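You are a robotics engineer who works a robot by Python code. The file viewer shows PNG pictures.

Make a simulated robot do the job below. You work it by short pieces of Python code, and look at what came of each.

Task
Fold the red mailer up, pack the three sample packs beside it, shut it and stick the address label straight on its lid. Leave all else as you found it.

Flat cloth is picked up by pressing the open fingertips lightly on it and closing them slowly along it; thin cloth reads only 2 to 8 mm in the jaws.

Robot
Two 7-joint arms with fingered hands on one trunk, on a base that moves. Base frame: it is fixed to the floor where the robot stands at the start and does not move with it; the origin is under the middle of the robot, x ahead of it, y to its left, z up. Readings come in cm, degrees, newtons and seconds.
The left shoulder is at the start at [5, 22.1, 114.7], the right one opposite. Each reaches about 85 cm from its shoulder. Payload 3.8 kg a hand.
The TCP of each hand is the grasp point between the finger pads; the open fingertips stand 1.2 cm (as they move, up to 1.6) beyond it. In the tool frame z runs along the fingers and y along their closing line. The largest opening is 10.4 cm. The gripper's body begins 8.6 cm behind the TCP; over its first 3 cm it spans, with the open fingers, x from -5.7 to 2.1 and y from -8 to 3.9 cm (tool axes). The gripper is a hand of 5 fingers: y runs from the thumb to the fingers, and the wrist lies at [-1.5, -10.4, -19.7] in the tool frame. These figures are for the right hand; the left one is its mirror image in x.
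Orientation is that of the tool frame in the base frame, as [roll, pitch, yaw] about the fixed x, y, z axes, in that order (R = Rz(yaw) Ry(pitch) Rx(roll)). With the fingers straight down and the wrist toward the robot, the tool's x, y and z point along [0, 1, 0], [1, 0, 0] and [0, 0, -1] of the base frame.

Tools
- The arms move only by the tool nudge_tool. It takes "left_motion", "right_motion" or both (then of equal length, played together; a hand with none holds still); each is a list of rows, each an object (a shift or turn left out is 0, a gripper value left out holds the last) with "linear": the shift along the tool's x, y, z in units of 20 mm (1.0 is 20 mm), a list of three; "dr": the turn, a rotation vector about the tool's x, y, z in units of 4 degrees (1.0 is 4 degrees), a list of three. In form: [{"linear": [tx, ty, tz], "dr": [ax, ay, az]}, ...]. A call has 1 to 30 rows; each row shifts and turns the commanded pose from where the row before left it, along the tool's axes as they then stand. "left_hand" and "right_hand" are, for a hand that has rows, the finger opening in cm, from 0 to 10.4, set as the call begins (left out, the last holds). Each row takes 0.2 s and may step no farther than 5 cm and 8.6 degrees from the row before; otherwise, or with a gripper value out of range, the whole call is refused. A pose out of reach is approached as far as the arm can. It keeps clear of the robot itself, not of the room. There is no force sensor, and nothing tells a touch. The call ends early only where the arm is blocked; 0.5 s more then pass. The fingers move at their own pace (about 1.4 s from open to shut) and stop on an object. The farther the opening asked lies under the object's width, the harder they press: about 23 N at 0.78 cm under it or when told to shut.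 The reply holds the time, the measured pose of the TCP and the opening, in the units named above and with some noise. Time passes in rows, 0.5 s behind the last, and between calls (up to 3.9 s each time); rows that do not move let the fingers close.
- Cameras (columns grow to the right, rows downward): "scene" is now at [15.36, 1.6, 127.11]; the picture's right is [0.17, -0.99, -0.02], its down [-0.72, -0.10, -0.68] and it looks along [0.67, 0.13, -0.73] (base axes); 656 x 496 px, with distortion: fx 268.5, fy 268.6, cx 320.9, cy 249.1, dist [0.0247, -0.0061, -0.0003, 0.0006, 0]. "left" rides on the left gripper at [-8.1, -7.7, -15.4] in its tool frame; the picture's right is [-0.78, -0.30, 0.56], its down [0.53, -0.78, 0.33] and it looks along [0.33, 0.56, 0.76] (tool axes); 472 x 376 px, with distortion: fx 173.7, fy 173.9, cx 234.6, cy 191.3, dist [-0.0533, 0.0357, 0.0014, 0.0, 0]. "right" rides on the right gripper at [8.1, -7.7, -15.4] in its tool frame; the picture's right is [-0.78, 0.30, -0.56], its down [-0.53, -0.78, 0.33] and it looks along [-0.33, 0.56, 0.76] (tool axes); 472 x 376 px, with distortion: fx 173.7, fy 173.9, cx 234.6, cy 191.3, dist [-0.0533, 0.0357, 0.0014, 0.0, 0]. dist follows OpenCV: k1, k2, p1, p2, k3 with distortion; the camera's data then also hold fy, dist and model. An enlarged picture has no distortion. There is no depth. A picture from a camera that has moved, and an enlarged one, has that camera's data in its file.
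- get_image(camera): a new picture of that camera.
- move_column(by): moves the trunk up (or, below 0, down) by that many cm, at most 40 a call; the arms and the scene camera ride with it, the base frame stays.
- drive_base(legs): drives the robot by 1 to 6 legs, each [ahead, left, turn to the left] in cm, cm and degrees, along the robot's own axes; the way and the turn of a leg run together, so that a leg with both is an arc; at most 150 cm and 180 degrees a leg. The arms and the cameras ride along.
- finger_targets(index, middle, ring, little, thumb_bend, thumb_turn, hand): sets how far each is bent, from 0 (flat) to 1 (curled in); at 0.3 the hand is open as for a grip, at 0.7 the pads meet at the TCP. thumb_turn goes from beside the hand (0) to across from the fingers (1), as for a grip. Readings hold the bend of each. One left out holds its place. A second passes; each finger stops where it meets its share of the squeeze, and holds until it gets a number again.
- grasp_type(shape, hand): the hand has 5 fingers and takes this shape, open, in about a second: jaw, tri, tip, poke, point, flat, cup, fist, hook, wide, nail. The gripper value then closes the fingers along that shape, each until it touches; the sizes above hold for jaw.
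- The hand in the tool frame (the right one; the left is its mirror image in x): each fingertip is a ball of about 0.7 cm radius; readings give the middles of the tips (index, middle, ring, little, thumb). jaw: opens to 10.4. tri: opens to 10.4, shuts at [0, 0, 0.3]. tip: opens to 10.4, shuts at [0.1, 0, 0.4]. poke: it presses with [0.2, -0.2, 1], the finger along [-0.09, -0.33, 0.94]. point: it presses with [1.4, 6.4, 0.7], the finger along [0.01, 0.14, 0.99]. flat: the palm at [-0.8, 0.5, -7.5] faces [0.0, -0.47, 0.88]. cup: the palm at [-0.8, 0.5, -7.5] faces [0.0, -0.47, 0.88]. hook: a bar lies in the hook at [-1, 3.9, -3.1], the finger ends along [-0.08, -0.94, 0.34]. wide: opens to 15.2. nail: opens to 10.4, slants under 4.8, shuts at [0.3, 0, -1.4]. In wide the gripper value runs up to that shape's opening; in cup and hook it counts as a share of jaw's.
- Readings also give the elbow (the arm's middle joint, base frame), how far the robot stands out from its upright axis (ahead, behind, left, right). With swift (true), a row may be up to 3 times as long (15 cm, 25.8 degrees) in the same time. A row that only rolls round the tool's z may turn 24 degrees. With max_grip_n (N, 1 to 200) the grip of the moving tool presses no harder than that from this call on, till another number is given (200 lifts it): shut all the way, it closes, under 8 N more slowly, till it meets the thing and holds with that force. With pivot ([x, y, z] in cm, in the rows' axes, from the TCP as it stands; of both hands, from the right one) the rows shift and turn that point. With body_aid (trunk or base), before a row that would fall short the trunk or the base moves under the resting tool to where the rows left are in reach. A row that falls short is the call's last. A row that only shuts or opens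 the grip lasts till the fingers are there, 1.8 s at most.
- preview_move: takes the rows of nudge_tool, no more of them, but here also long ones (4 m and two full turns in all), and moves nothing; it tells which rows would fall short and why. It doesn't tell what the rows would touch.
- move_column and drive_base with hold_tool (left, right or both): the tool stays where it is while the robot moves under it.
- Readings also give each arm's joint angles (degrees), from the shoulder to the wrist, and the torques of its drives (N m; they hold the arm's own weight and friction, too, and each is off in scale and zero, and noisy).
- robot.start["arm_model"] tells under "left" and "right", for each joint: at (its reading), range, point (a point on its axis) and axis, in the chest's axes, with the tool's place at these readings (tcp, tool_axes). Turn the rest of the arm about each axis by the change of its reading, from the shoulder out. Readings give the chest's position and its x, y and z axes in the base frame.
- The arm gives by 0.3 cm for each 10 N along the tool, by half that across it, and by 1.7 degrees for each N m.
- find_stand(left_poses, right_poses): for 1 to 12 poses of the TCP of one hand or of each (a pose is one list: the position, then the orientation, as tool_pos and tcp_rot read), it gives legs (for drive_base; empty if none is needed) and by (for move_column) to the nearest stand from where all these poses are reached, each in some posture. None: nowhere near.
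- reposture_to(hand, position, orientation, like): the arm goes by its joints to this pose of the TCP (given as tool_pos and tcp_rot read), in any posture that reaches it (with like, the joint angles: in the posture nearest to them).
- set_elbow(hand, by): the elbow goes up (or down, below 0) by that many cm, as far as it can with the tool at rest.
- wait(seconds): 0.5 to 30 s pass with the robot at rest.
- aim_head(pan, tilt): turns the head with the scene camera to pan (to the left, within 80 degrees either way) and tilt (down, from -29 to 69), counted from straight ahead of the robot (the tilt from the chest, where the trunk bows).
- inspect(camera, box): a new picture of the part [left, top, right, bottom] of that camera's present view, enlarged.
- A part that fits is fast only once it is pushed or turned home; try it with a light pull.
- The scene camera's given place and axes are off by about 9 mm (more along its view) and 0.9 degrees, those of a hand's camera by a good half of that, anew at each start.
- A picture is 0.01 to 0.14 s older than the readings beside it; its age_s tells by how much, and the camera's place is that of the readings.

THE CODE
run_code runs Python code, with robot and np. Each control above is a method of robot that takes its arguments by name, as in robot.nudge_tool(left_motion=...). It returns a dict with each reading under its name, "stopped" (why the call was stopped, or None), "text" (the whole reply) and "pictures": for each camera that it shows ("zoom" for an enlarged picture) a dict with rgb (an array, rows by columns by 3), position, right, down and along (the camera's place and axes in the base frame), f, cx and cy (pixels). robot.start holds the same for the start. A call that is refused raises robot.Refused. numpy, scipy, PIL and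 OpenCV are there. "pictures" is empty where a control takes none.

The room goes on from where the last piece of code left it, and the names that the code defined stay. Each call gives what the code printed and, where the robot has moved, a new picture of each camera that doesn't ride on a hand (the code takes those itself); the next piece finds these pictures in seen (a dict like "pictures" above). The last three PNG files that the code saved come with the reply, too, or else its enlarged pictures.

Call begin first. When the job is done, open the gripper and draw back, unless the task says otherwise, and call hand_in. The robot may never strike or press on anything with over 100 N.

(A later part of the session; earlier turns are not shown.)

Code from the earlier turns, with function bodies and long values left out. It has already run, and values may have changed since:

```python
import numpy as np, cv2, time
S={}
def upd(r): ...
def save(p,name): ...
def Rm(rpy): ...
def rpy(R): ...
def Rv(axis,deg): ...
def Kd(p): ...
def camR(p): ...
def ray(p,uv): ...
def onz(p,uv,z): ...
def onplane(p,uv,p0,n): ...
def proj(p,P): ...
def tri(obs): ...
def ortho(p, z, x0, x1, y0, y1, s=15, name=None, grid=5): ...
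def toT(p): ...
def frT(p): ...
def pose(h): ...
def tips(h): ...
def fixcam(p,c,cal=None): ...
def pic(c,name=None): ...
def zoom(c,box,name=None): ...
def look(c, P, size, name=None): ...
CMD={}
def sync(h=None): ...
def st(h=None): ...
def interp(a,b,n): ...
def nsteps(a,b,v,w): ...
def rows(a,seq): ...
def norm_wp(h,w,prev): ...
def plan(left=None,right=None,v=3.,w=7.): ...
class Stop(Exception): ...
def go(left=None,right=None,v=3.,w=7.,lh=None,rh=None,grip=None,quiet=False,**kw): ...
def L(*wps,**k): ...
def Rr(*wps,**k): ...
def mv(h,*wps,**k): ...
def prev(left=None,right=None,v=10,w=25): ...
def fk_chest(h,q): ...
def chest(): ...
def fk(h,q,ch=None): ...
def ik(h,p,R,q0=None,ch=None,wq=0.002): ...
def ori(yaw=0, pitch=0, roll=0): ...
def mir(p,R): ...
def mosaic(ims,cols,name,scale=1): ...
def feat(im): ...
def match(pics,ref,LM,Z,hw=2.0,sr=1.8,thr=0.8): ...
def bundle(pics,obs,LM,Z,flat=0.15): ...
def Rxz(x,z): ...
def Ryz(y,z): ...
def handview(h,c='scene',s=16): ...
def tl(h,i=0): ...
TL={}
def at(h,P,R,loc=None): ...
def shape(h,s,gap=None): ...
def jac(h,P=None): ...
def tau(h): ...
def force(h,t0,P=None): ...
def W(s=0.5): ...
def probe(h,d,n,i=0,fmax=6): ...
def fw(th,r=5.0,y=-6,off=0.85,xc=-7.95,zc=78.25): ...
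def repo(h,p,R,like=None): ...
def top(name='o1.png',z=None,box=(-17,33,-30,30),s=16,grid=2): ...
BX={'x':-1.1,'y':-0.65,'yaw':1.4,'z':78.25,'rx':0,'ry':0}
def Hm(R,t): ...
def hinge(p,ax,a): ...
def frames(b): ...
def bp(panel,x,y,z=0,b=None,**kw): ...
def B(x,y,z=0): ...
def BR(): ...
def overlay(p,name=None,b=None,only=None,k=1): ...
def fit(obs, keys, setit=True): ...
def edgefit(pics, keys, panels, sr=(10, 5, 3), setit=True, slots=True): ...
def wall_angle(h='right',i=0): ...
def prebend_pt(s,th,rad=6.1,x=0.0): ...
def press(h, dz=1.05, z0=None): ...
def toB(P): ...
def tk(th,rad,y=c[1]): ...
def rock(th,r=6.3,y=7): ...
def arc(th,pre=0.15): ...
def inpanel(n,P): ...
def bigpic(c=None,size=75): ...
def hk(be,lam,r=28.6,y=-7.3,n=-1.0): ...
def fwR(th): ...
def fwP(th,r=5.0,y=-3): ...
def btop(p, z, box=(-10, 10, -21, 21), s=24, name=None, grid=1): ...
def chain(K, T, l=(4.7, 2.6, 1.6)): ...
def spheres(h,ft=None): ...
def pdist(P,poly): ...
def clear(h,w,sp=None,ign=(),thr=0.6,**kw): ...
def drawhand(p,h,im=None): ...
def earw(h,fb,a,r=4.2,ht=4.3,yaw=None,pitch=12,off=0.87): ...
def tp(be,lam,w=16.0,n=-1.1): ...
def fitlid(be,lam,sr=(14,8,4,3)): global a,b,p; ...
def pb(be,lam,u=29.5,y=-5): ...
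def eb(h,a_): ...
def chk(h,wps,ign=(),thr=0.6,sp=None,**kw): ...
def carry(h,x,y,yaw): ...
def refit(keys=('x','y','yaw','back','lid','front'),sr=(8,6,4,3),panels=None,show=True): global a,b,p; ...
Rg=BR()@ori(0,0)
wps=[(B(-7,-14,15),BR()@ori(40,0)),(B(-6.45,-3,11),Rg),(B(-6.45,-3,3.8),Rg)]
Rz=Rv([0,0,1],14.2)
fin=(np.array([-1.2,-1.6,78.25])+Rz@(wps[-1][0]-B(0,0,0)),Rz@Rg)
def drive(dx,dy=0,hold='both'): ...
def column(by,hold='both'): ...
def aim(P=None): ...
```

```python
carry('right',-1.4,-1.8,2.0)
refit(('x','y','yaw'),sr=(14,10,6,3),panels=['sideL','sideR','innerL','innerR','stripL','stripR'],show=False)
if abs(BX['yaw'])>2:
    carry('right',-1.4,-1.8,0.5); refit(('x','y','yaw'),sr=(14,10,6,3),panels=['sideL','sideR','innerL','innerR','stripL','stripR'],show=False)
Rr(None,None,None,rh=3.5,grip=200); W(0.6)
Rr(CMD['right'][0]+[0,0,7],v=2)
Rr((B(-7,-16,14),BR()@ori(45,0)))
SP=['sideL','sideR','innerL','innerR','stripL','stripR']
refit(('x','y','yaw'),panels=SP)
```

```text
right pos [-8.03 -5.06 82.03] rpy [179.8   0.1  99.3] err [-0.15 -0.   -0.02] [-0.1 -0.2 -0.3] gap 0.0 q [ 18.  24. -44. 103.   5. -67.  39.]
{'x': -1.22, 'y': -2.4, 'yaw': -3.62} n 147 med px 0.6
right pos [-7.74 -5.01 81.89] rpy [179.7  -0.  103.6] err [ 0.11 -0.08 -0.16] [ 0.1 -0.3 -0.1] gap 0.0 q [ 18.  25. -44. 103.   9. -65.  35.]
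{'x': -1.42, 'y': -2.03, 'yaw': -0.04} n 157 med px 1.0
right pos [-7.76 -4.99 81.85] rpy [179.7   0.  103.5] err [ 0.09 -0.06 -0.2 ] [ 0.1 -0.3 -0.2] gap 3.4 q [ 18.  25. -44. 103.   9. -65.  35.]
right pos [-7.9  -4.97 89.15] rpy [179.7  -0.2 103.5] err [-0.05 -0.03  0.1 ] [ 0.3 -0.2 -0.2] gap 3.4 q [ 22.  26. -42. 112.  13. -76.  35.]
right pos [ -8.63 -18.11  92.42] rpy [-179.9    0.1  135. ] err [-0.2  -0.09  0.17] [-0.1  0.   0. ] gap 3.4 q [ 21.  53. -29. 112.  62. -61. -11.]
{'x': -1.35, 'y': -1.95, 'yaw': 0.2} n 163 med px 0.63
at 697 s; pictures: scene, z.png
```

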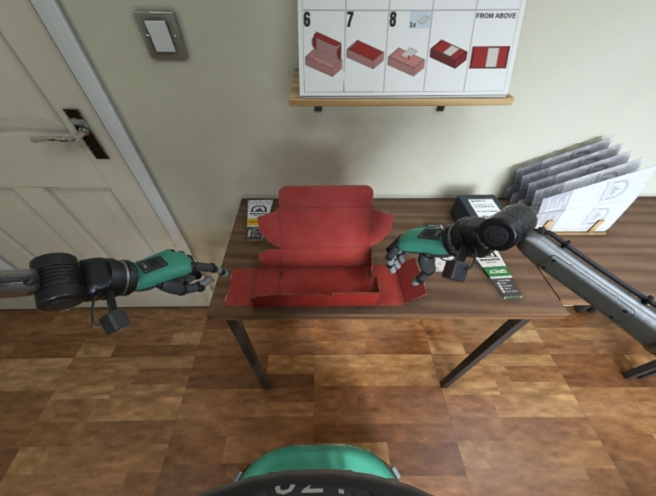

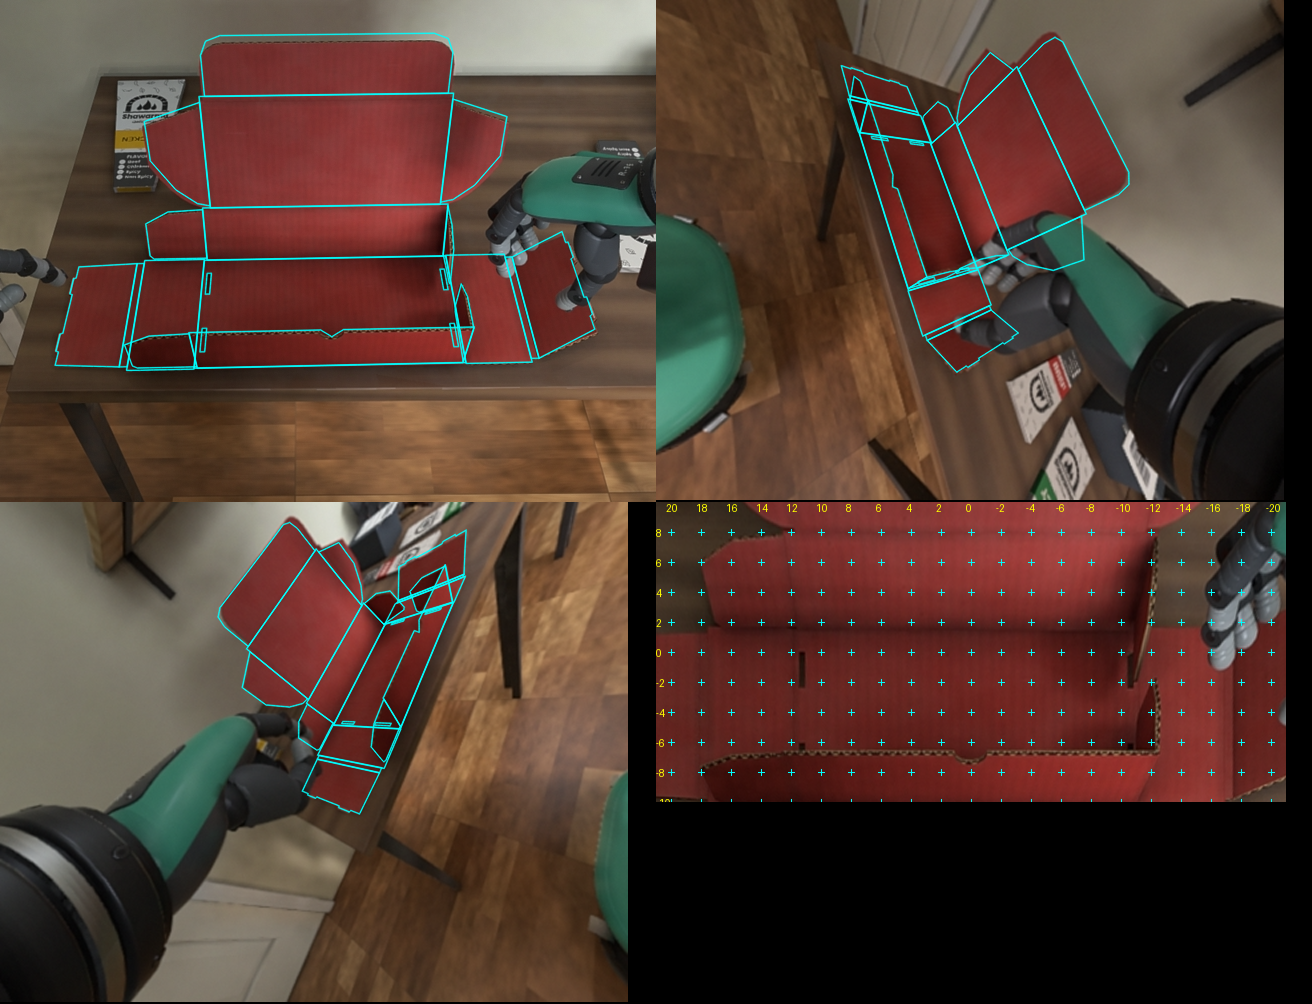

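```python
BX.update(back=75,lid=5,front=88)
L(([-14,42,98],ori(-30,10)))
repo('left',[-14,42,98],ori(-30,10),like=[-10,40,-5,115,50,-55,-15])
Rr(None,rh=10.4,quiet=True)
drive(9); aim()
RRh=BR()@ori(80,0)
wps=[(B(-3,-12,12),BR()@ori(65,0)),(B(-1.5,-3,10),RRh),(B(-1.0,-1,9),RRh),(B(-1.0,-1,2.5),RRh)]
chk('right',wps,thr=1.0); prev(right=wps)
```

```text
left pos [-13.97  42.15  98.09] rpy [170.2   0.1  60.1] err [0.03 0.15 0.09] [0.  0.2 0.1] gap 0.02 q [-13. 130. -35. 114.  54.  25.  45.]
left pos [-13.94  42.07  98.05] rpy [169.9   0.1  59.8] err [0.06 0.07 0.05] [-0.1 -0.  -0.2] gap 0.02 q [-19.  43.  34. 114.  78. -70. -36.]
drive None [-46.68   1.36 126.34]
left pos [-14.4   41.94  97.98] rpy [169.9   0.   59.9] err [0. 0. 0.] [0. 0. 0.] gap 0.02 q [-34.  31.  50. 126.  82. -76. -42.]
right pos [ -8.79 -17.98  92.22] rpy [-179.9    0.1  135.1] err [0. 0. 0.] [0. 0. 0.] gap 9.6 q [  2.  69. -22. 131.  60. -51.   0.]
every row is in reach
right fingertips at the last pose, as now bent (base frame): [[46.2, 25.7, 80.6], [47.9, 26.2, 80.5], [49.5, 26.5, 80.8], [51.1, 26.6, 82.8], [49.1, 14.4, 80.7]]
at 713 s; pictures: scene
```

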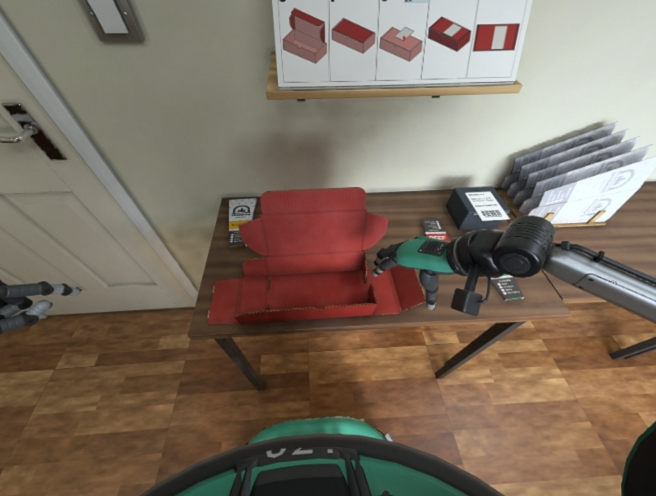

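```python
upd(robot.aim_head(pan=0,tilt=47))
Rr(*wps,v=2.5); press('right',1.15)
refit(('x','y','yaw'),panels=SP,show=False)
TL['left']=tl('left')
w=earw('left','F',-25)
wps=[(w[0]+[0,6,9],w[1]),(w[0]+[0,0,5],w[1]),w]
chk('left',wps,thr=1.0); prev(left=wps+[earw('left','F',a_) for a_ in range(0,127,21)])
```

```text
right pos [-2.24 -2.94 81.09] rpy [179.8  -0.2 170.1] err [0.11 0.02 0.34] [ 0.2  0.2 -0.1] gap 9.6 q [ 30.  30. -48.  90.  66. -61. -46.]
press [  0.36   1.05 -15.92] [-1.68  2.95 79.12 -0.06  2.67 79.06 -3.15 -8.7  78.91]
{'x': -1.35, 'y': -2.0, 'yaw': 0.12} n 126 med px 0.56
left hand would fall short: row 2, 3, 4 (row 2: joint 4 at its end (1 is at the shoulder); short by 2.3 cm and 2.0 degrees; another posture of the arm reaches the last pose; with body_aid the robot looks for a place from which the rows are in reach)
left fingertips at the last pose, as now bent (base frame): [[42.1, 30.6, 82.8], [37.3, 37.5, 87.0], [37.9, 38.9, 87.4], [38.6, 39.9, 87.8], [39.1, 32.6, 84.8]]
at 725 s; pictures: scene, 788_zoom.png
```

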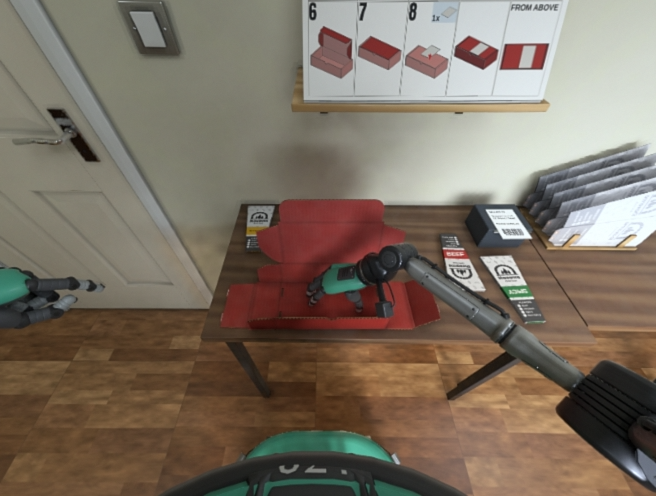

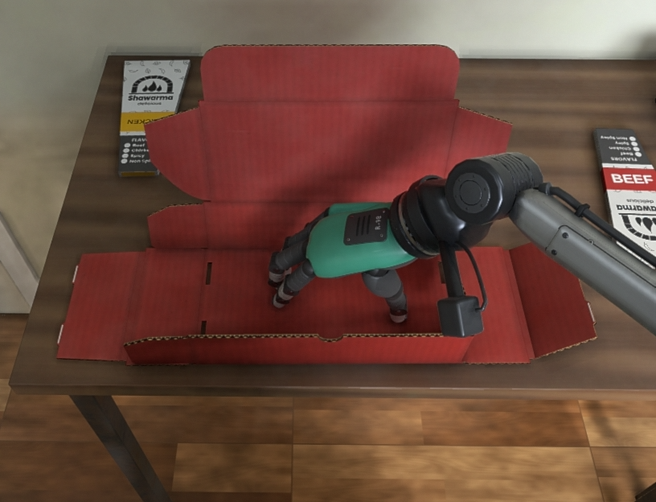

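```python
def ef(h,a_): return earw(h,'F',a_,yaw=np.interp(a_,[0,115],[48,62]))
for a_ in (-25,0,30,60,90,126): print(a_,clear('left',ef('left',a_),earFL=max(a_,0)))
w=ef('left',-25)
wps=[(w[0]+[0,6,7],w[1]),w]
chk('left',wps,thr=1.0); prev(left=wps+[ef('left',a_) for a_ in range(0,127,21)])
```

```text
-25 
0 index3/earFL 0.0
30 index3/earFL 0.0
60 index3/earFL 0.0
90 index3/earFL 0.0
126 index3/earFL 0.0 index2/earFL 0.4
every row is in reach
left fingertips at the last pose, as now bent (base frame): [[42.1, 30.6, 82.8], [37.6, 37.6, 87.0], [38.2, 39.0, 87.4], [39.0, 40.0, 87.8], [39.1, 32.7, 84.8]]
at 727 s; pictures: scene
```

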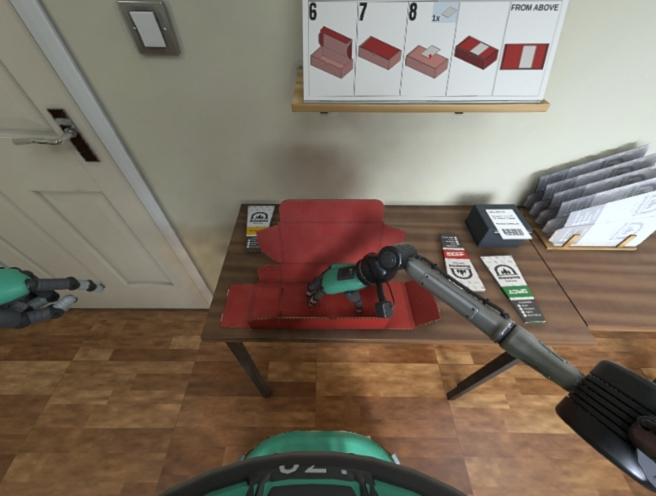

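```python
L(*wps,v=2.5)
L(*[ef('left',a_) for a_ in list(range(-10,121,10))+[126]],v=0.8); W(0.5)
p1=look('scene',B(0,10,3),30)
L(*[ef('left',a_) for a_ in (115,100,85,68)],v=1,quiet=True); L(CMD['left'][0]+[0,5,5],v=2)
BX['earFL']=90
p=look('scene',B(0,10,3),30)
mosaic([p1,p,btop(p,6.0,(-10,10,2,21),s=26,grid=2)],2,'z.png')
w=eb('left',-18); wps=[(w[0]+[-6,5,6],w[1]),(w[0]+[0,3,5],w[1]),w]
chk('left',wps,thr=0.8)
for a_ in (0,20,40,60,90,130): print(a_,clear('left',eb('left',a_),earBL=a_))
prev(left=wps+[eb('left',a_) for a_ in range(0,132,26)])
```

```text
left pos [-13.61  19.65  81.36] rpy [167.8   0.2  42. ] err [0.04 0.2  0.14] [-0.3  0.  -0.1] gap 0.02 q [-30.  20.   5. 122.  58. -55. -54.]
left pos [-5.61 15.12 81.55] rpy [168.   -0.1  28. ] err [0.15 0.28 0.1 ] [ 0.  -0.1 -0.1] gap 9.6 q [ -5.  23.  -7. 106.  62. -64. -58.]
left pos [-6.49 23.98 86.35] rpy [167.9  -0.1  33.7] err [ 0.21  0.19 -0.09] [-0.  -0.1 -0.1] gap 9.62 q [-12.  30.   7. 112.  70. -68. -56.]
0 index2/earBL -0.2 index3/earBL -0.1
20 index3/earBL -0.1 index2/earBL -0.0
40 index3/earBL -0.0 index2/earBL 0.2
60 index3/earBL 0.0 index2/earBL 0.4
90 index3/earBL 0.1
130 index3/earBL 0.1
every row is in reach
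left fingertips at the last pose, as now bent (base frame): [[48.2, 32.7, 83.4], [42.3, 38.6, 87.6], [42.7, 40.1, 88.1], [43.2, 41.2, 88.5], [44.9, 34.1, 85.4]]
at 746 s; pictures: scene, z.png
```

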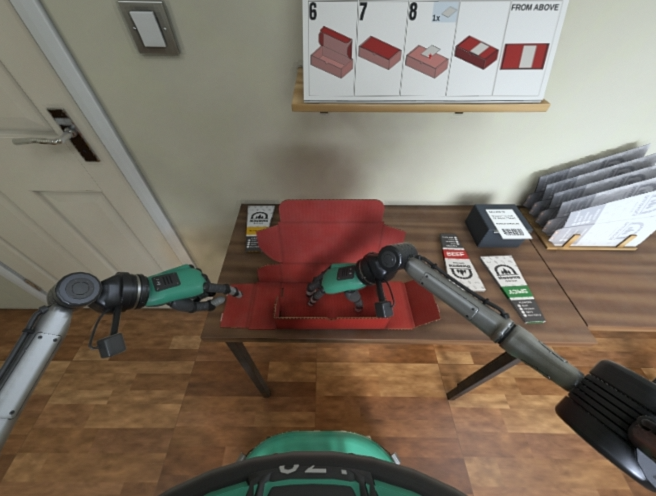

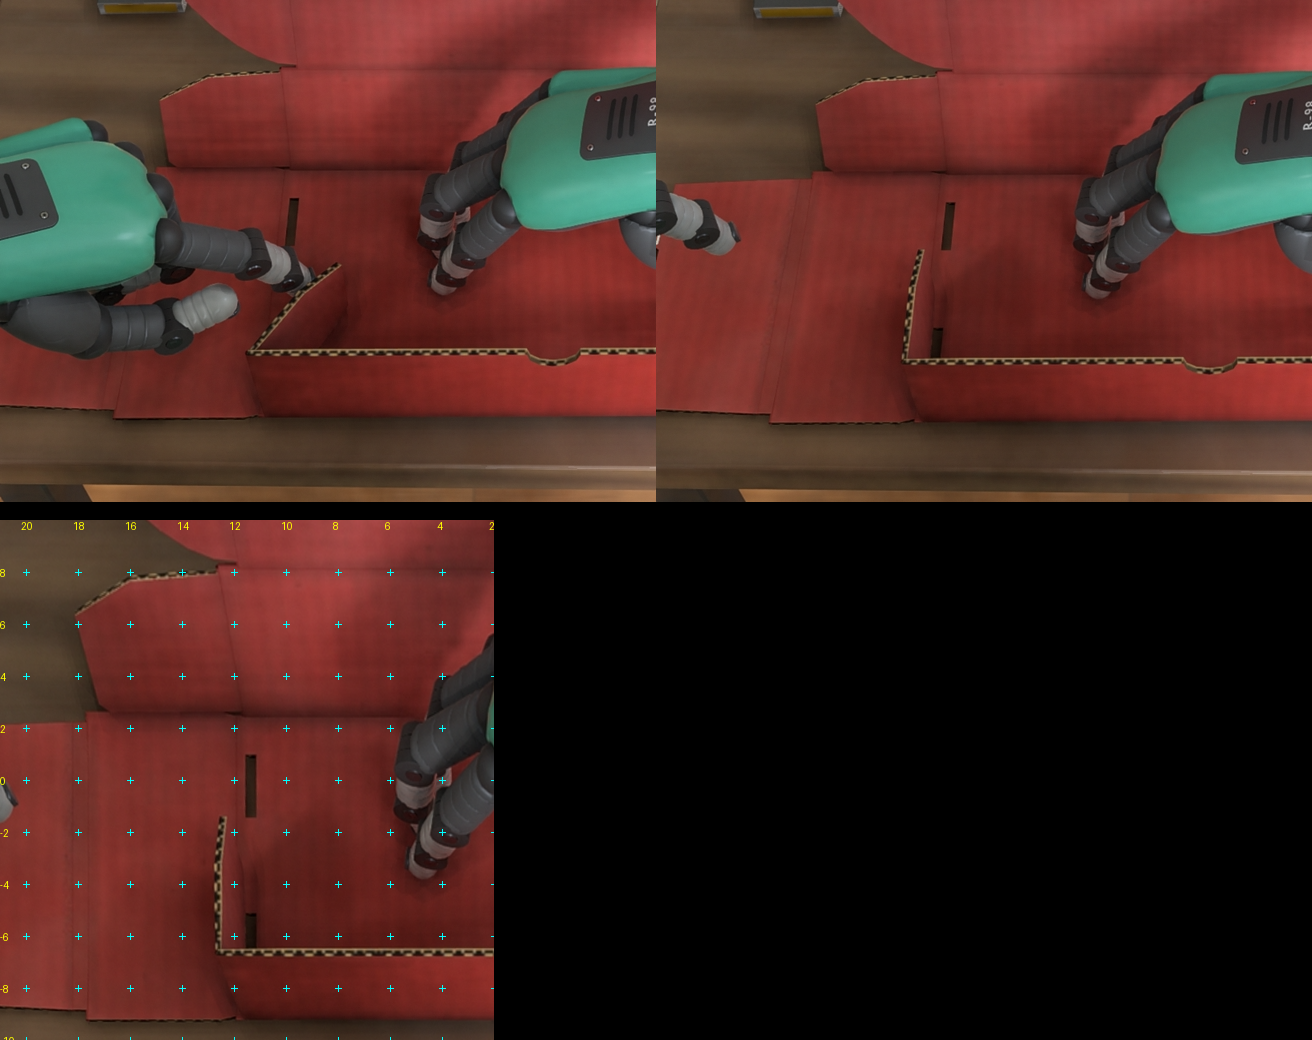

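```python
BX['back']=74
w=eb('left',-18); wps=[(w[0]+[-6,5,6],w[1]),(w[0]+[0,3,5],w[1]),w]
L(*wps,v=2)
L(*[eb('left',a_) for a_ in list(range(-10,121,10))+[129]],v=0.8); W(0.5)
p1=look('scene',B(0,10,3),30)
L(*[eb('left',a_) for a_ in (118,103,88,70)],v=1,quiet=True); L(CMD['left'][0]+[-2,4,3],CMD['left'][0]+[-5,7,5],v=2)
BX['earBL']=90
p=look('scene',B(0,10,3),30)
mosaic([p1,p,btop(p,6.3,(-10,10,2,21),s=26,grid=2)],2,'z.png')
```

```text
left pos [ 9.27 21.44 80.84] rpy [174.1   0.    8.1] err [0.24 0.06 0.22] [ 0.1  0.  -0. ] gap 9.62 q [ 41.  20. -19.  48.  70. -79. -89.]
left pos [-0.11 14.22 82.36] rpy [167.5  -0.1  40.1] err [0.31 0.11 0.24] [-0.3 -0.4 -0. ] gap 9.62 q [  1.  20. -10. 102.  52. -57. -44.]
left pos [-3.63 26.29 87.51] rpy [169.   -0.2  24. ] err [0.   0.26 0.32] [ 0.1 -0.2  0.1] gap 0.0 q [ -0.  36.   3. 101.  79. -75. -64.]
at 765 s; pictures: scene, z.png
```

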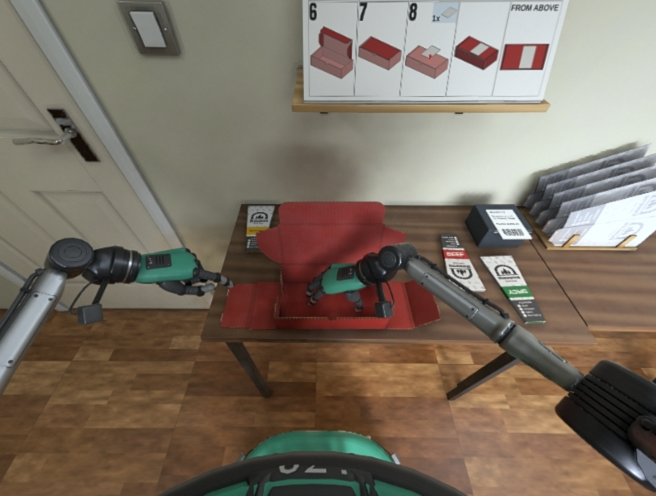

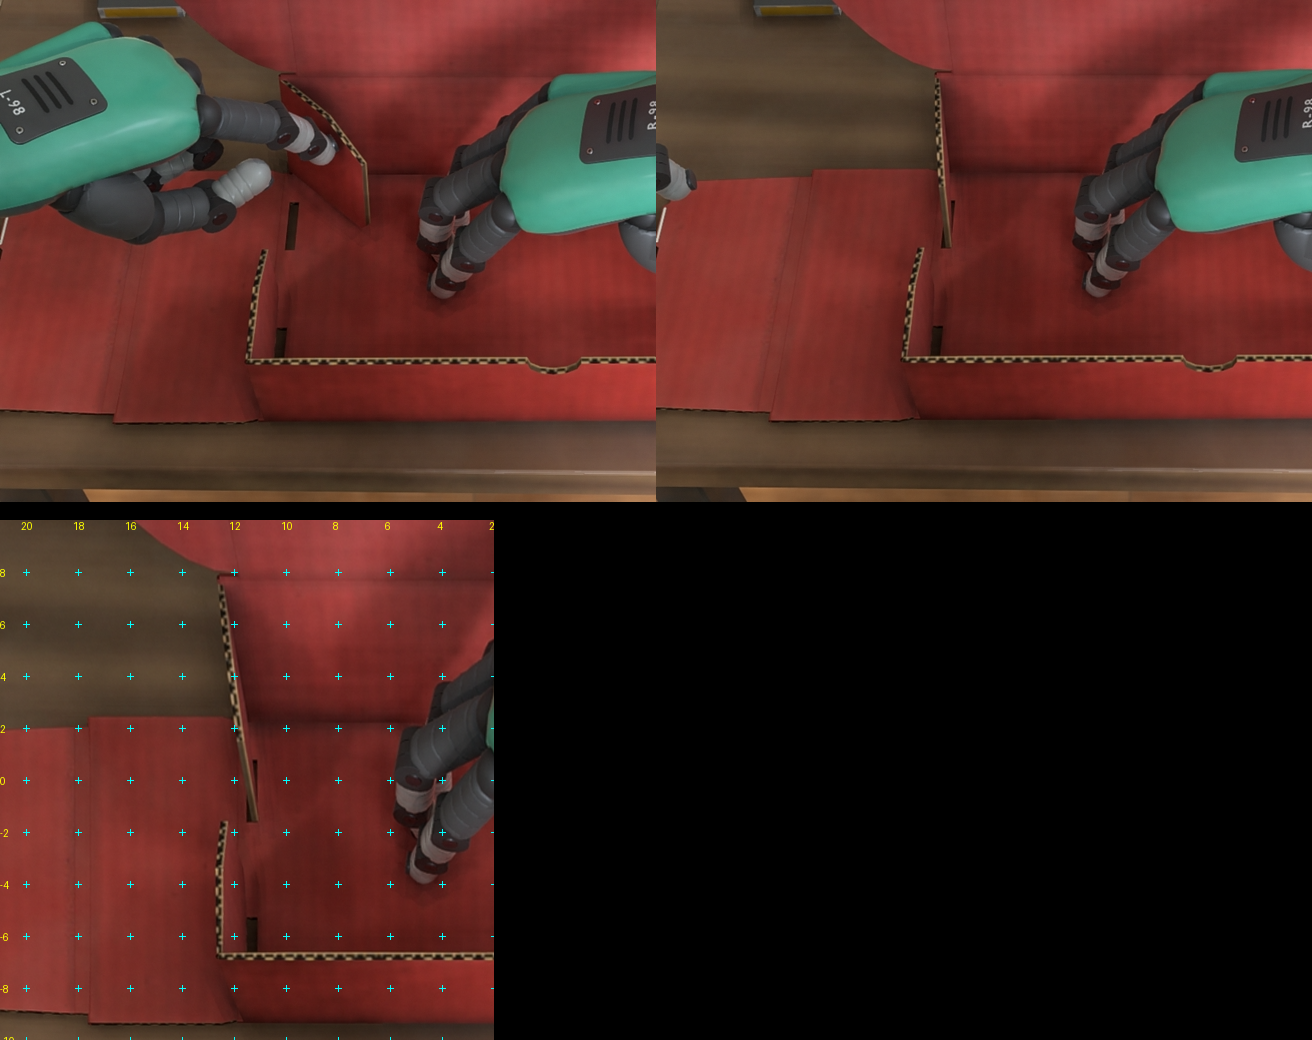

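```python
BX.update(back=78,lid=5,earBL=96)
def tpl(be,lam,w=16.0,n=-1.1): return at('left',bp('wingL',20.5,w,n,back=be,lid=lam),BR()@ori(-72,30))
wps=[(tpl(72,3,22,-1.5)[0]+[-7,3,0],tpl(72,3)[1]),tpl(72,3,21,-1.5),tpl(72,3)]
chk('left',wps); prev(left=wps+[tpl(94,7)])
L(*wps,v=2)
L(tpl(78,5),tpl(84,6),tpl(90,7),tpl(95,8),v=1); W(1)
p1=look('scene',B(0,0,5),45)
L(tpl(86,6),tpl(76,3),tpl(76,3,22),v=1.2)
L(CMD['left'][0]+[-8,3,0],v=2)
p=look('scene',B(0,0,5),45)
mosaic([p1,p,btop(p1,6.2,s=15,grid=2),btop(p,6.2,s=15,grid=2)],2,'z.png')
```

```text
every row is in reach
left fingertips at the last pose, as now bent (base frame): [[47.9, 38.4, 92.5], [44.1, 46.9, 94.0], [44.9, 48.2, 94.3], [45.7, 49.1, 94.7], [45.0, 41.4, 93.2]]
left pos [ 9.94 19.79 88.5 ] rpy [150.   -0.2  18.1] err [0.26 0.15 0.13] [ 0.1 -0.2 -0. ] gap 0.0 q [ 31.  21.  -5.  60.  88. -78. -86.]
left pos [ 3.59 19.83 89.38] rpy [150.   -0.1  18.1] err [0.15 0.2  0.13] [ 0.  -0.1 -0. ] gap 9.6 q [ 16.  25.  -1.  81.  89. -78. -79.]
left pos [ 8.92 25.88 88.8 ] rpy [149.9  -0.1  18. ] err [0.19 0.24 0.11] [-0.1 -0.1 -0.1] gap 9.6 q [ 32.  26.  -2.  56.  91. -84. -90.]
left pos [ 1.02 28.77 88.89] rpy [150.   -0.1  18.1] err [0.29 0.13 0.2 ] [ 0.  -0.1 -0. ] gap 9.6 q [ 12.  32.   6.  77.  97. -85. -86.]
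at 781 s; pictures: scene, z.png
```

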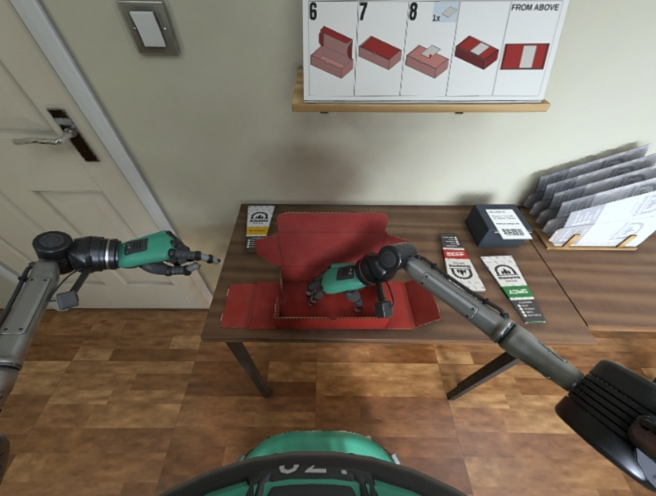

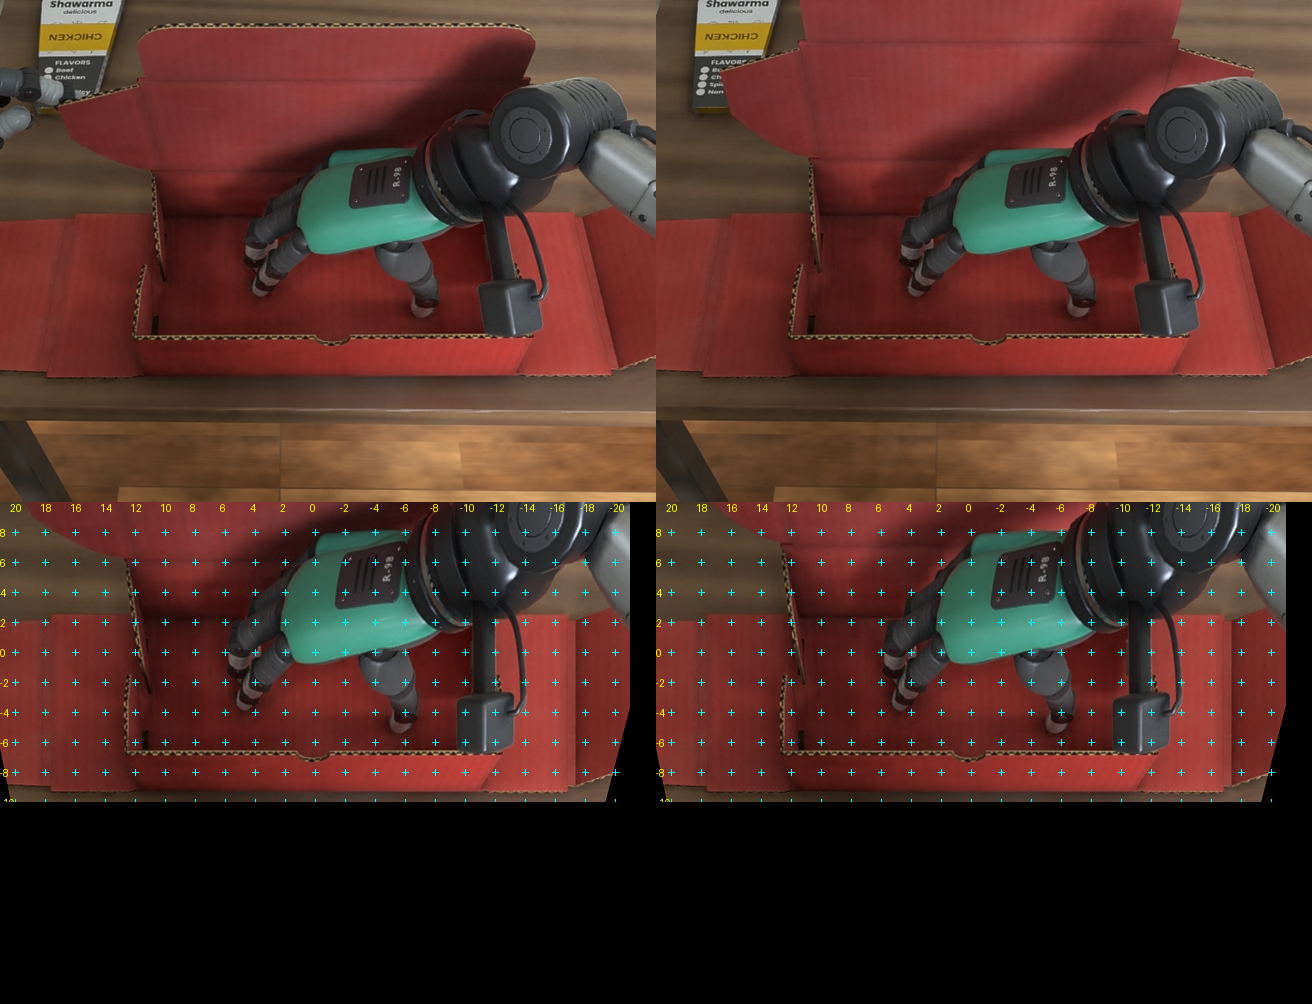

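```python
BX.update(back=84,lid=6,front=88)
Rr(CMD['right'][0]+[0,0,-0.3],quiet=True)
shape('left','nail',4.7); TL['left']=tl('left',4)
refit(('x','y','yaw'),panels=SP,show=False)
Rn=BR()@ori(-75,7)
L(at('left',B(0,27.3,6),Rn),at('left',B(0,27.3,1.0),Rn),v=2)
probe('left',[0,0,-0.15],8,i=4,fmax=2.0)
probe('left',BR()@[0,-0.22,0],9,i=4,fmax=6)
look('left',tips('left')[4],12,'z.png');
```

```text
left nail [[-0.09, 3.05, -1.4], [0.91, -0.3, -4.68], [2.55, -0.68, -5.58], [3.55, -0.83, -6.15], [-0.09, -3.08, -1.45]] 4.8
{'x': -1.3, 'y': -1.91, 'yaw': 0.06} n 135 med px 0.57
left pos [-0.31 22.33 78.17] rpy [172.8  -0.1  14.9] err [ 0.09  0.03 -0.02] [-0.2 -0.1 -0.2] gap 4.8 q [ 14.  29. -13.  79.  73. -73. -78.]
cmd [-0.4  22.29 78.04] err [0.12 0.16 0.16] tip [-1.21 25.56 79.26] loc [-0.09 -3.08 -1.45] F [0. 0. 0.]
cmd [-0.4  22.29 77.89] err [-0.04  0.03  0.04] tip [-1.37 25.43 78.98] loc [-0.09 -3.08 -1.45] F [0.  0.1 0.3]
cmd [-0.4  22.29 77.74] err [0.13 0.23 0.14] tip [-1.2  25.63 78.93] loc [-0.09 -3.08 -1.45] F [ 0.   0.3 -0.2]
cmd [-0.4  22.29 77.59] err [0.2  0.12 0.15] tip [-1.27 25.62 78.74] loc [-0.19 -3.22 -1.42] F [ 1.8 -0.7 -3.7]
cmd [-0.4  22.07 77.59] err [0.11 0.03 0.17] tip [-1.15 25.28 78.76] loc [ 0.   -3.14 -1.4 ] F [0. 0. 0.]
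cmd [-0.4  21.85 77.59] err [0.16 0.13 0.1 ] tip [-1.17 25.15 78.69] loc [-0.07 -3.15 -1.41] F [-0.3 -0.3 -2.4]
cmd [-0.4  21.63 77.59] err [0.3  0.21 0.14] tip [-1.08 25.05 78.72] loc [-0.12 -3.2  -1.38] F [-0.6 -0.8 -1.9]
cmd [-0.4  21.41 77.59] err [0.03 0.16 0.06] tip [-1.17 24.73 78.63] loc [ 0.04 -3.11 -1.36] F [-0.7 -1.8 -2.3]
cmd [-0.4  21.19 77.59] err [0.07 0.36 0.06] tip [-1.35 24.8  78.7 ] loc [-0.14 -3.25 -1.45] F [-1.4 -5.1 -2.1]
cmd [-0.4  20.97 77.59] err [0.18 0.58 0.13] tip [-1.23 24.8  78.78] loc [-0.14 -3.25 -1.45] F [ 0.1 -9.1 -3.2]
at 804 s; pictures: scene, z.png
```

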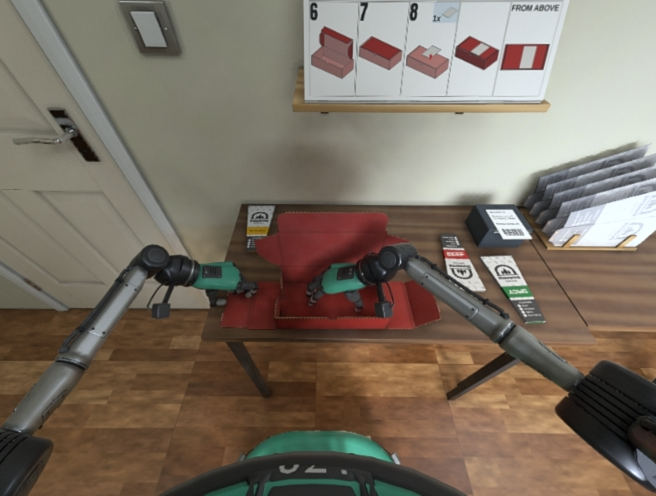

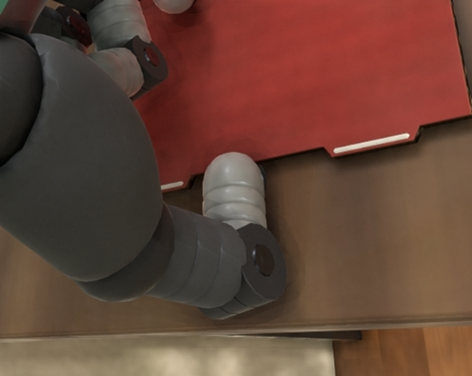

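```python
print(toB(CMD['left'][0]+CMD['left'][1]@TL['left']),toB(prebend_pt(1,0)))
t0=tau('left'); ims=[]
L(CMD['left'][0]+[0,0,0.4],at('left',prebend_pt(1,5,6.05),Rn),at('left',prebend_pt(1,10,6.05),Rn),v=0.3,quiet=True)
for th in [20,30,45,58]:
    L(at('left',prebend_pt(1,th-5,6.1),Rn),at('left',prebend_pt(1,th,6.1),Rn),v=0.5,quiet=True); print(th,tips('left')[4]-prebend_pt(1,th),force('left',t0))
    if th in(30,58): ims.append(look('scene',B(0,20,2),24))
L(at('left',prebend_pt(1,50,6.3),Rn),at('left',prebend_pt(1,42,6.6),Rn),at('left',prebend_pt(1,38,7.2),Rn),at('left',prebend_pt(1,35,9),Rn),v=0.5)
L(CMD['left'][0]+[0,3,3],v=2)
ims.append(look('scene',B(0,20,2),24)); ims.append(pic('left'))
mosaic(ims,2,'z.png')
```

```text
[ 0.   25.98  0.4 ] [ 0.   26.    0.55]
20 [0.25 0.66 0.21] [-0.16 -1.18  2.43]
30 [0.31 0.69 0.17] [ 1.38 -2.79 -1.36]
45 [0.08 0.5  0.25] [ 0.45  0.38 -2.5 ]
58 [0.08 0.12 0.43] [ 2.64  1.98 -4.32]
left pos [-0.27 22.28 82.77] rpy [172.8   0.   14.9] err [ 0.14  0.01 -0.13] [-0.2 -0.1 -0.2] gap 4.67 q [ 14.  31. -11.  87.  74. -76. -71.]
left pos [-0.44 25.34 85.73] rpy [172.8  -0.1  14.9] err [-0.04  0.08 -0.17] [-0.2 -0.1 -0.2] gap 4.67 q [ 14.  35.  -8.  89.  77. -80. -71.]
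at 822 s; pictures: scene, z.png
```

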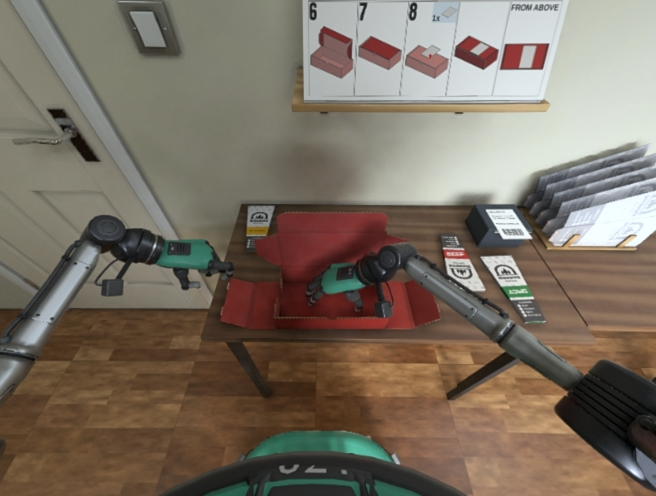

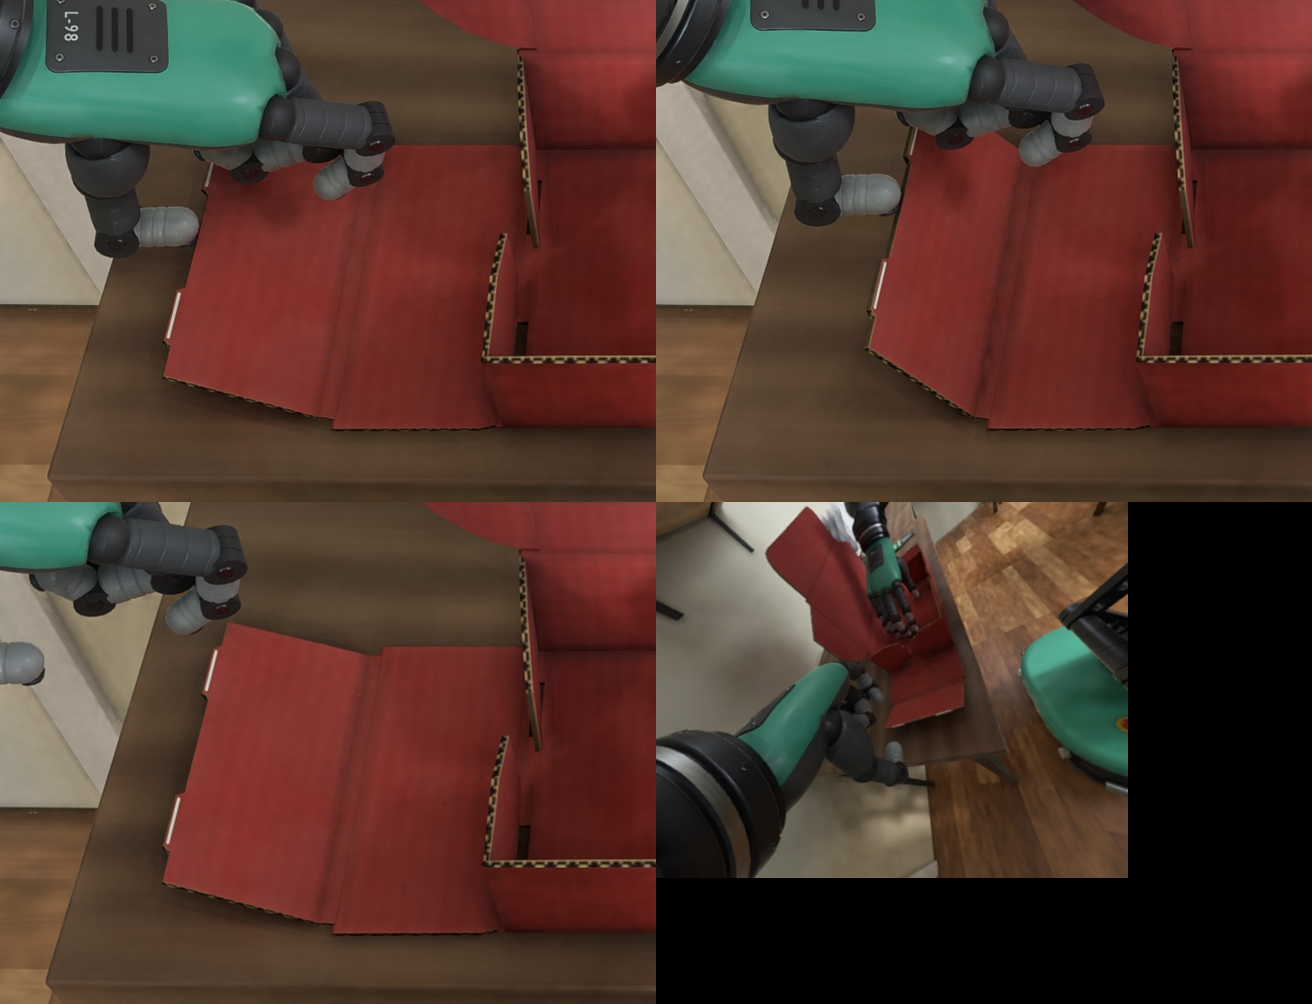

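```python
BX['innerL']=29
Rr(CMD['right'][0]+[0,0,2.5],v=1,quiet=True)
Rr((B(-1.0,-6,2.5),BR()@ori(82,0)),rh=6.2,v=1); W(0.5); press('right',1.2); print(S['right_fingertips'],clear('right',pose('right'),ign=[('','base'),('','table')]))
refit(('x','y','yaw','innerL'),panels=SP)
def sidept(s,sg,al,ga,r=4.9,x=-2,off=0.9):
    n='L' if s>0 else 'R'; return bp('inner'+n,x,s*(19.9+r),-off,**{'side'+n:sg,'strip'+n:al,'inner'+n:ga})
def sst(s,sg,al,ga):
    n='L' if s>0 else 'R'; return {'side'+n:sg,'strip'+n:al,'inner'+n:ga}
g0=BX['innerL']
def ph1(h,sg,e,g0,**k):
    s=1 if h=='left' else -1
    return at(h,sidept(s,sg,e,g0+e,**k),BR()@ori(-s*82,np.interp(sg,[0,85],[22,8])))
states=[(0,0),(10,4),(20,8),(30,9),(45,9),(60,9),(75,9),(88,9)]
for sg,e in states: print(sg,clear('left',ph1('left',sg,e,g0),**sst(1,sg,e,g0+e)))
w=ph1('left',0,0,g0,off=1.2); wps=[(w[0]+[0,3,3],w[1]),(w[0]+[0,2.5,0],w[1]),w]
chk('left',wps); prev(left=wps+[ph1('left',sg,e,g0) for sg,e in states])
```

```text
right pos [-2.27 -8.12 80.8 ] rpy [179.6   0.1 171.9] err [ 0.03 -0.21  0.05] [ 0.4 -0.2 -0.2] gap 6.09 q [ 28.  36. -45.  91.  72. -62. -54.]
press [  2.22   2.83 -20.51] [ -2.    -4.04  79.09  -0.32  -4.21  79.09  -2.47 -11.71  79.14]
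[[0.61, 3.65, 0.42], [-1.08, 3.72, 0.43], [-2.7, 3.98, 0.1], [-4.27, 4.15, -1.27], [-0.02, -4.01, 0.35]] 
{'x': -1.27, 'y': -2.0, 'yaw': 0.25, 'innerL': 30.49} n 163 med px 0.66
0 thumb3/innerL -0.1
10 thumb3/innerL -0.1
20 thumb3/innerL -0.0
30 thumb3/innerL -0.0
45 thumb3/innerL -0.0
60 thumb3/innerL 0.0
75 thumb3/innerL 0.0
88 thumb3/innerL 0.0
  step 8 of 9 [-1.44 21.38  1.26] thumb3/innerL 0.2
every row is in reach
left fingertips at the last pose, as now bent (base frame): [[46.1, 24.8, 90.2], [45.1, 28.6, 93.0], [46.2, 29.8, 93.7], [47.1, 30.5, 94.4], [43.1, 30.1, 89.4]]
at 829 s; pictures: scene, z.png
```

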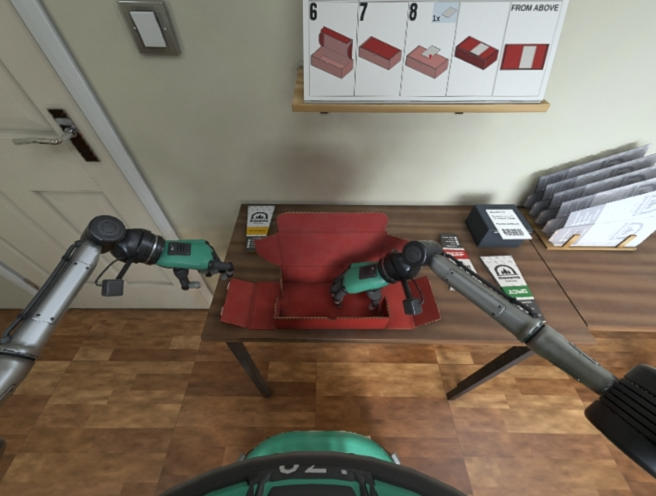

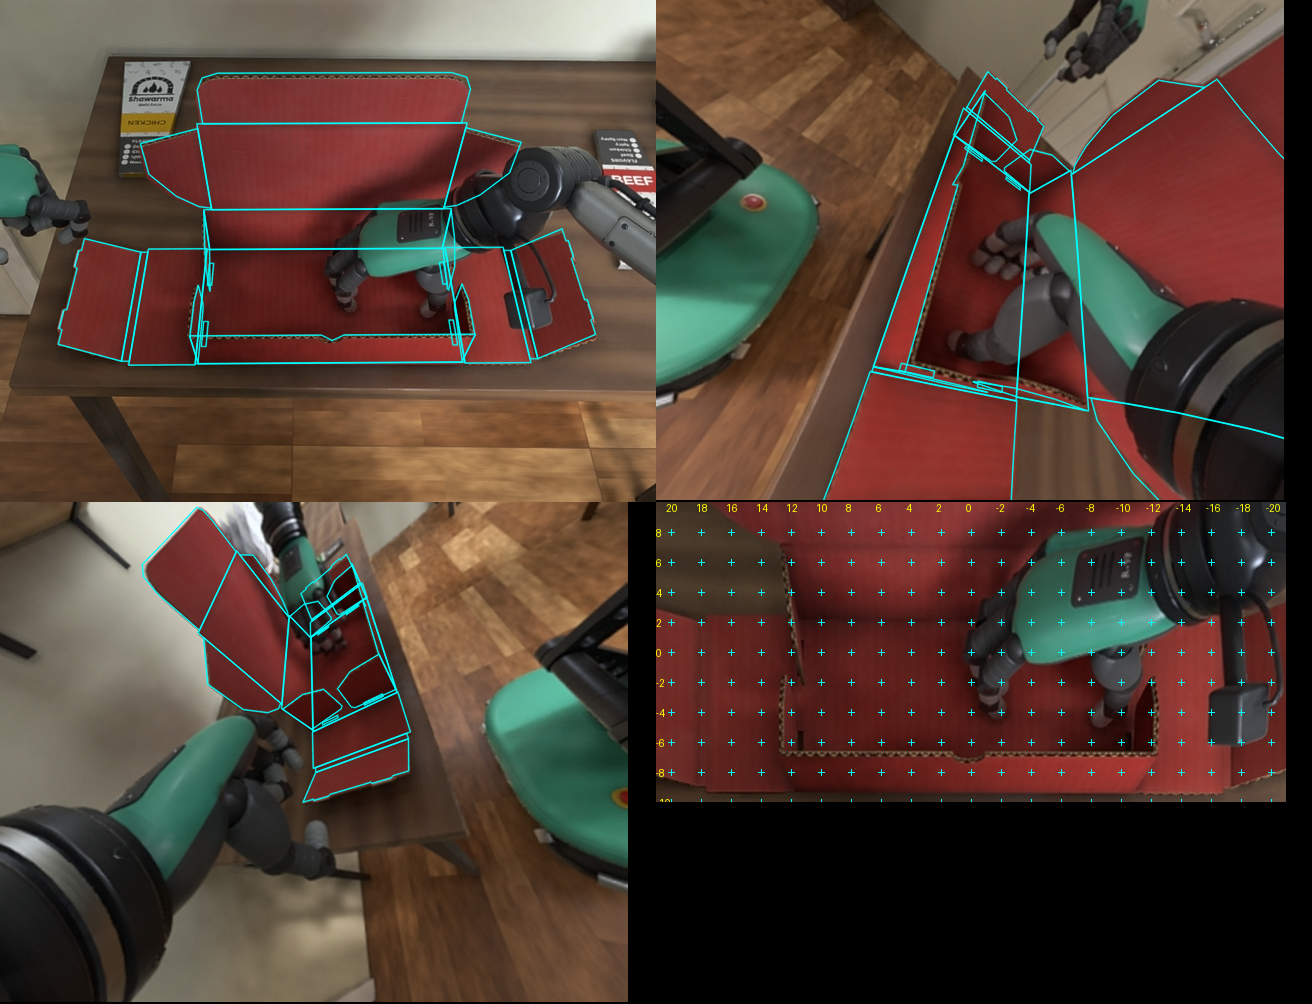

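```python
w=ph1('left',0,0,g0,off=1.2,x=-1.3); wps=[(w[0]+[0,3,3],w[1]),(w[0]+[0,2.5,0],w[1]),w]
L(*wps,v=1.5)
ims=[]
for grp in ([(0,0),(5,2),(10,4),(20,8),(30,9),(38,9),(45,9)],[(52,9),(60,9),(68,9),(75,9)]):
    L(*[ph1('left',sg,e,g0,x=-1.3) for sg,e in grp],v=0.8)
    sg,e=grp[-1]; BX.update(sst(1,sg,e,g0+e))
    ims+= [overlay(look('scene',B(0,13,6),30),only=['sideL','stripL','innerL']),look('right',B(0,14,6),24)]
mosaic(ims,2,'z.png')
```

```text
left pos [-1.99 19.47 79.78] rpy [157.9  -0.2   8.2] err [0.11 0.1  0.27] [-0.1 -0.2 -0.1] gap 4.67 q [ 12.  26.  -8.  75.  86. -79. -92.]
left pos [-1.9  13.16 87.77] rpy [165.5   0.    8.2] err [0.18 0.12 0.14] [ 0.1  0.  -0.1] gap 4.74 q [ 14.  26. -15.  96.  76. -78. -66.]
left pos [-1.95  7.22 88.91] rpy [170.4  -0.2   8.2] err [ 0.12 -0.14  0.16] [ 0.1 -0.2 -0.1] gap 4.67 q [ 19.  22. -23.  99.  66. -78. -56.]
at 837 s; pictures: scene, z.png
```

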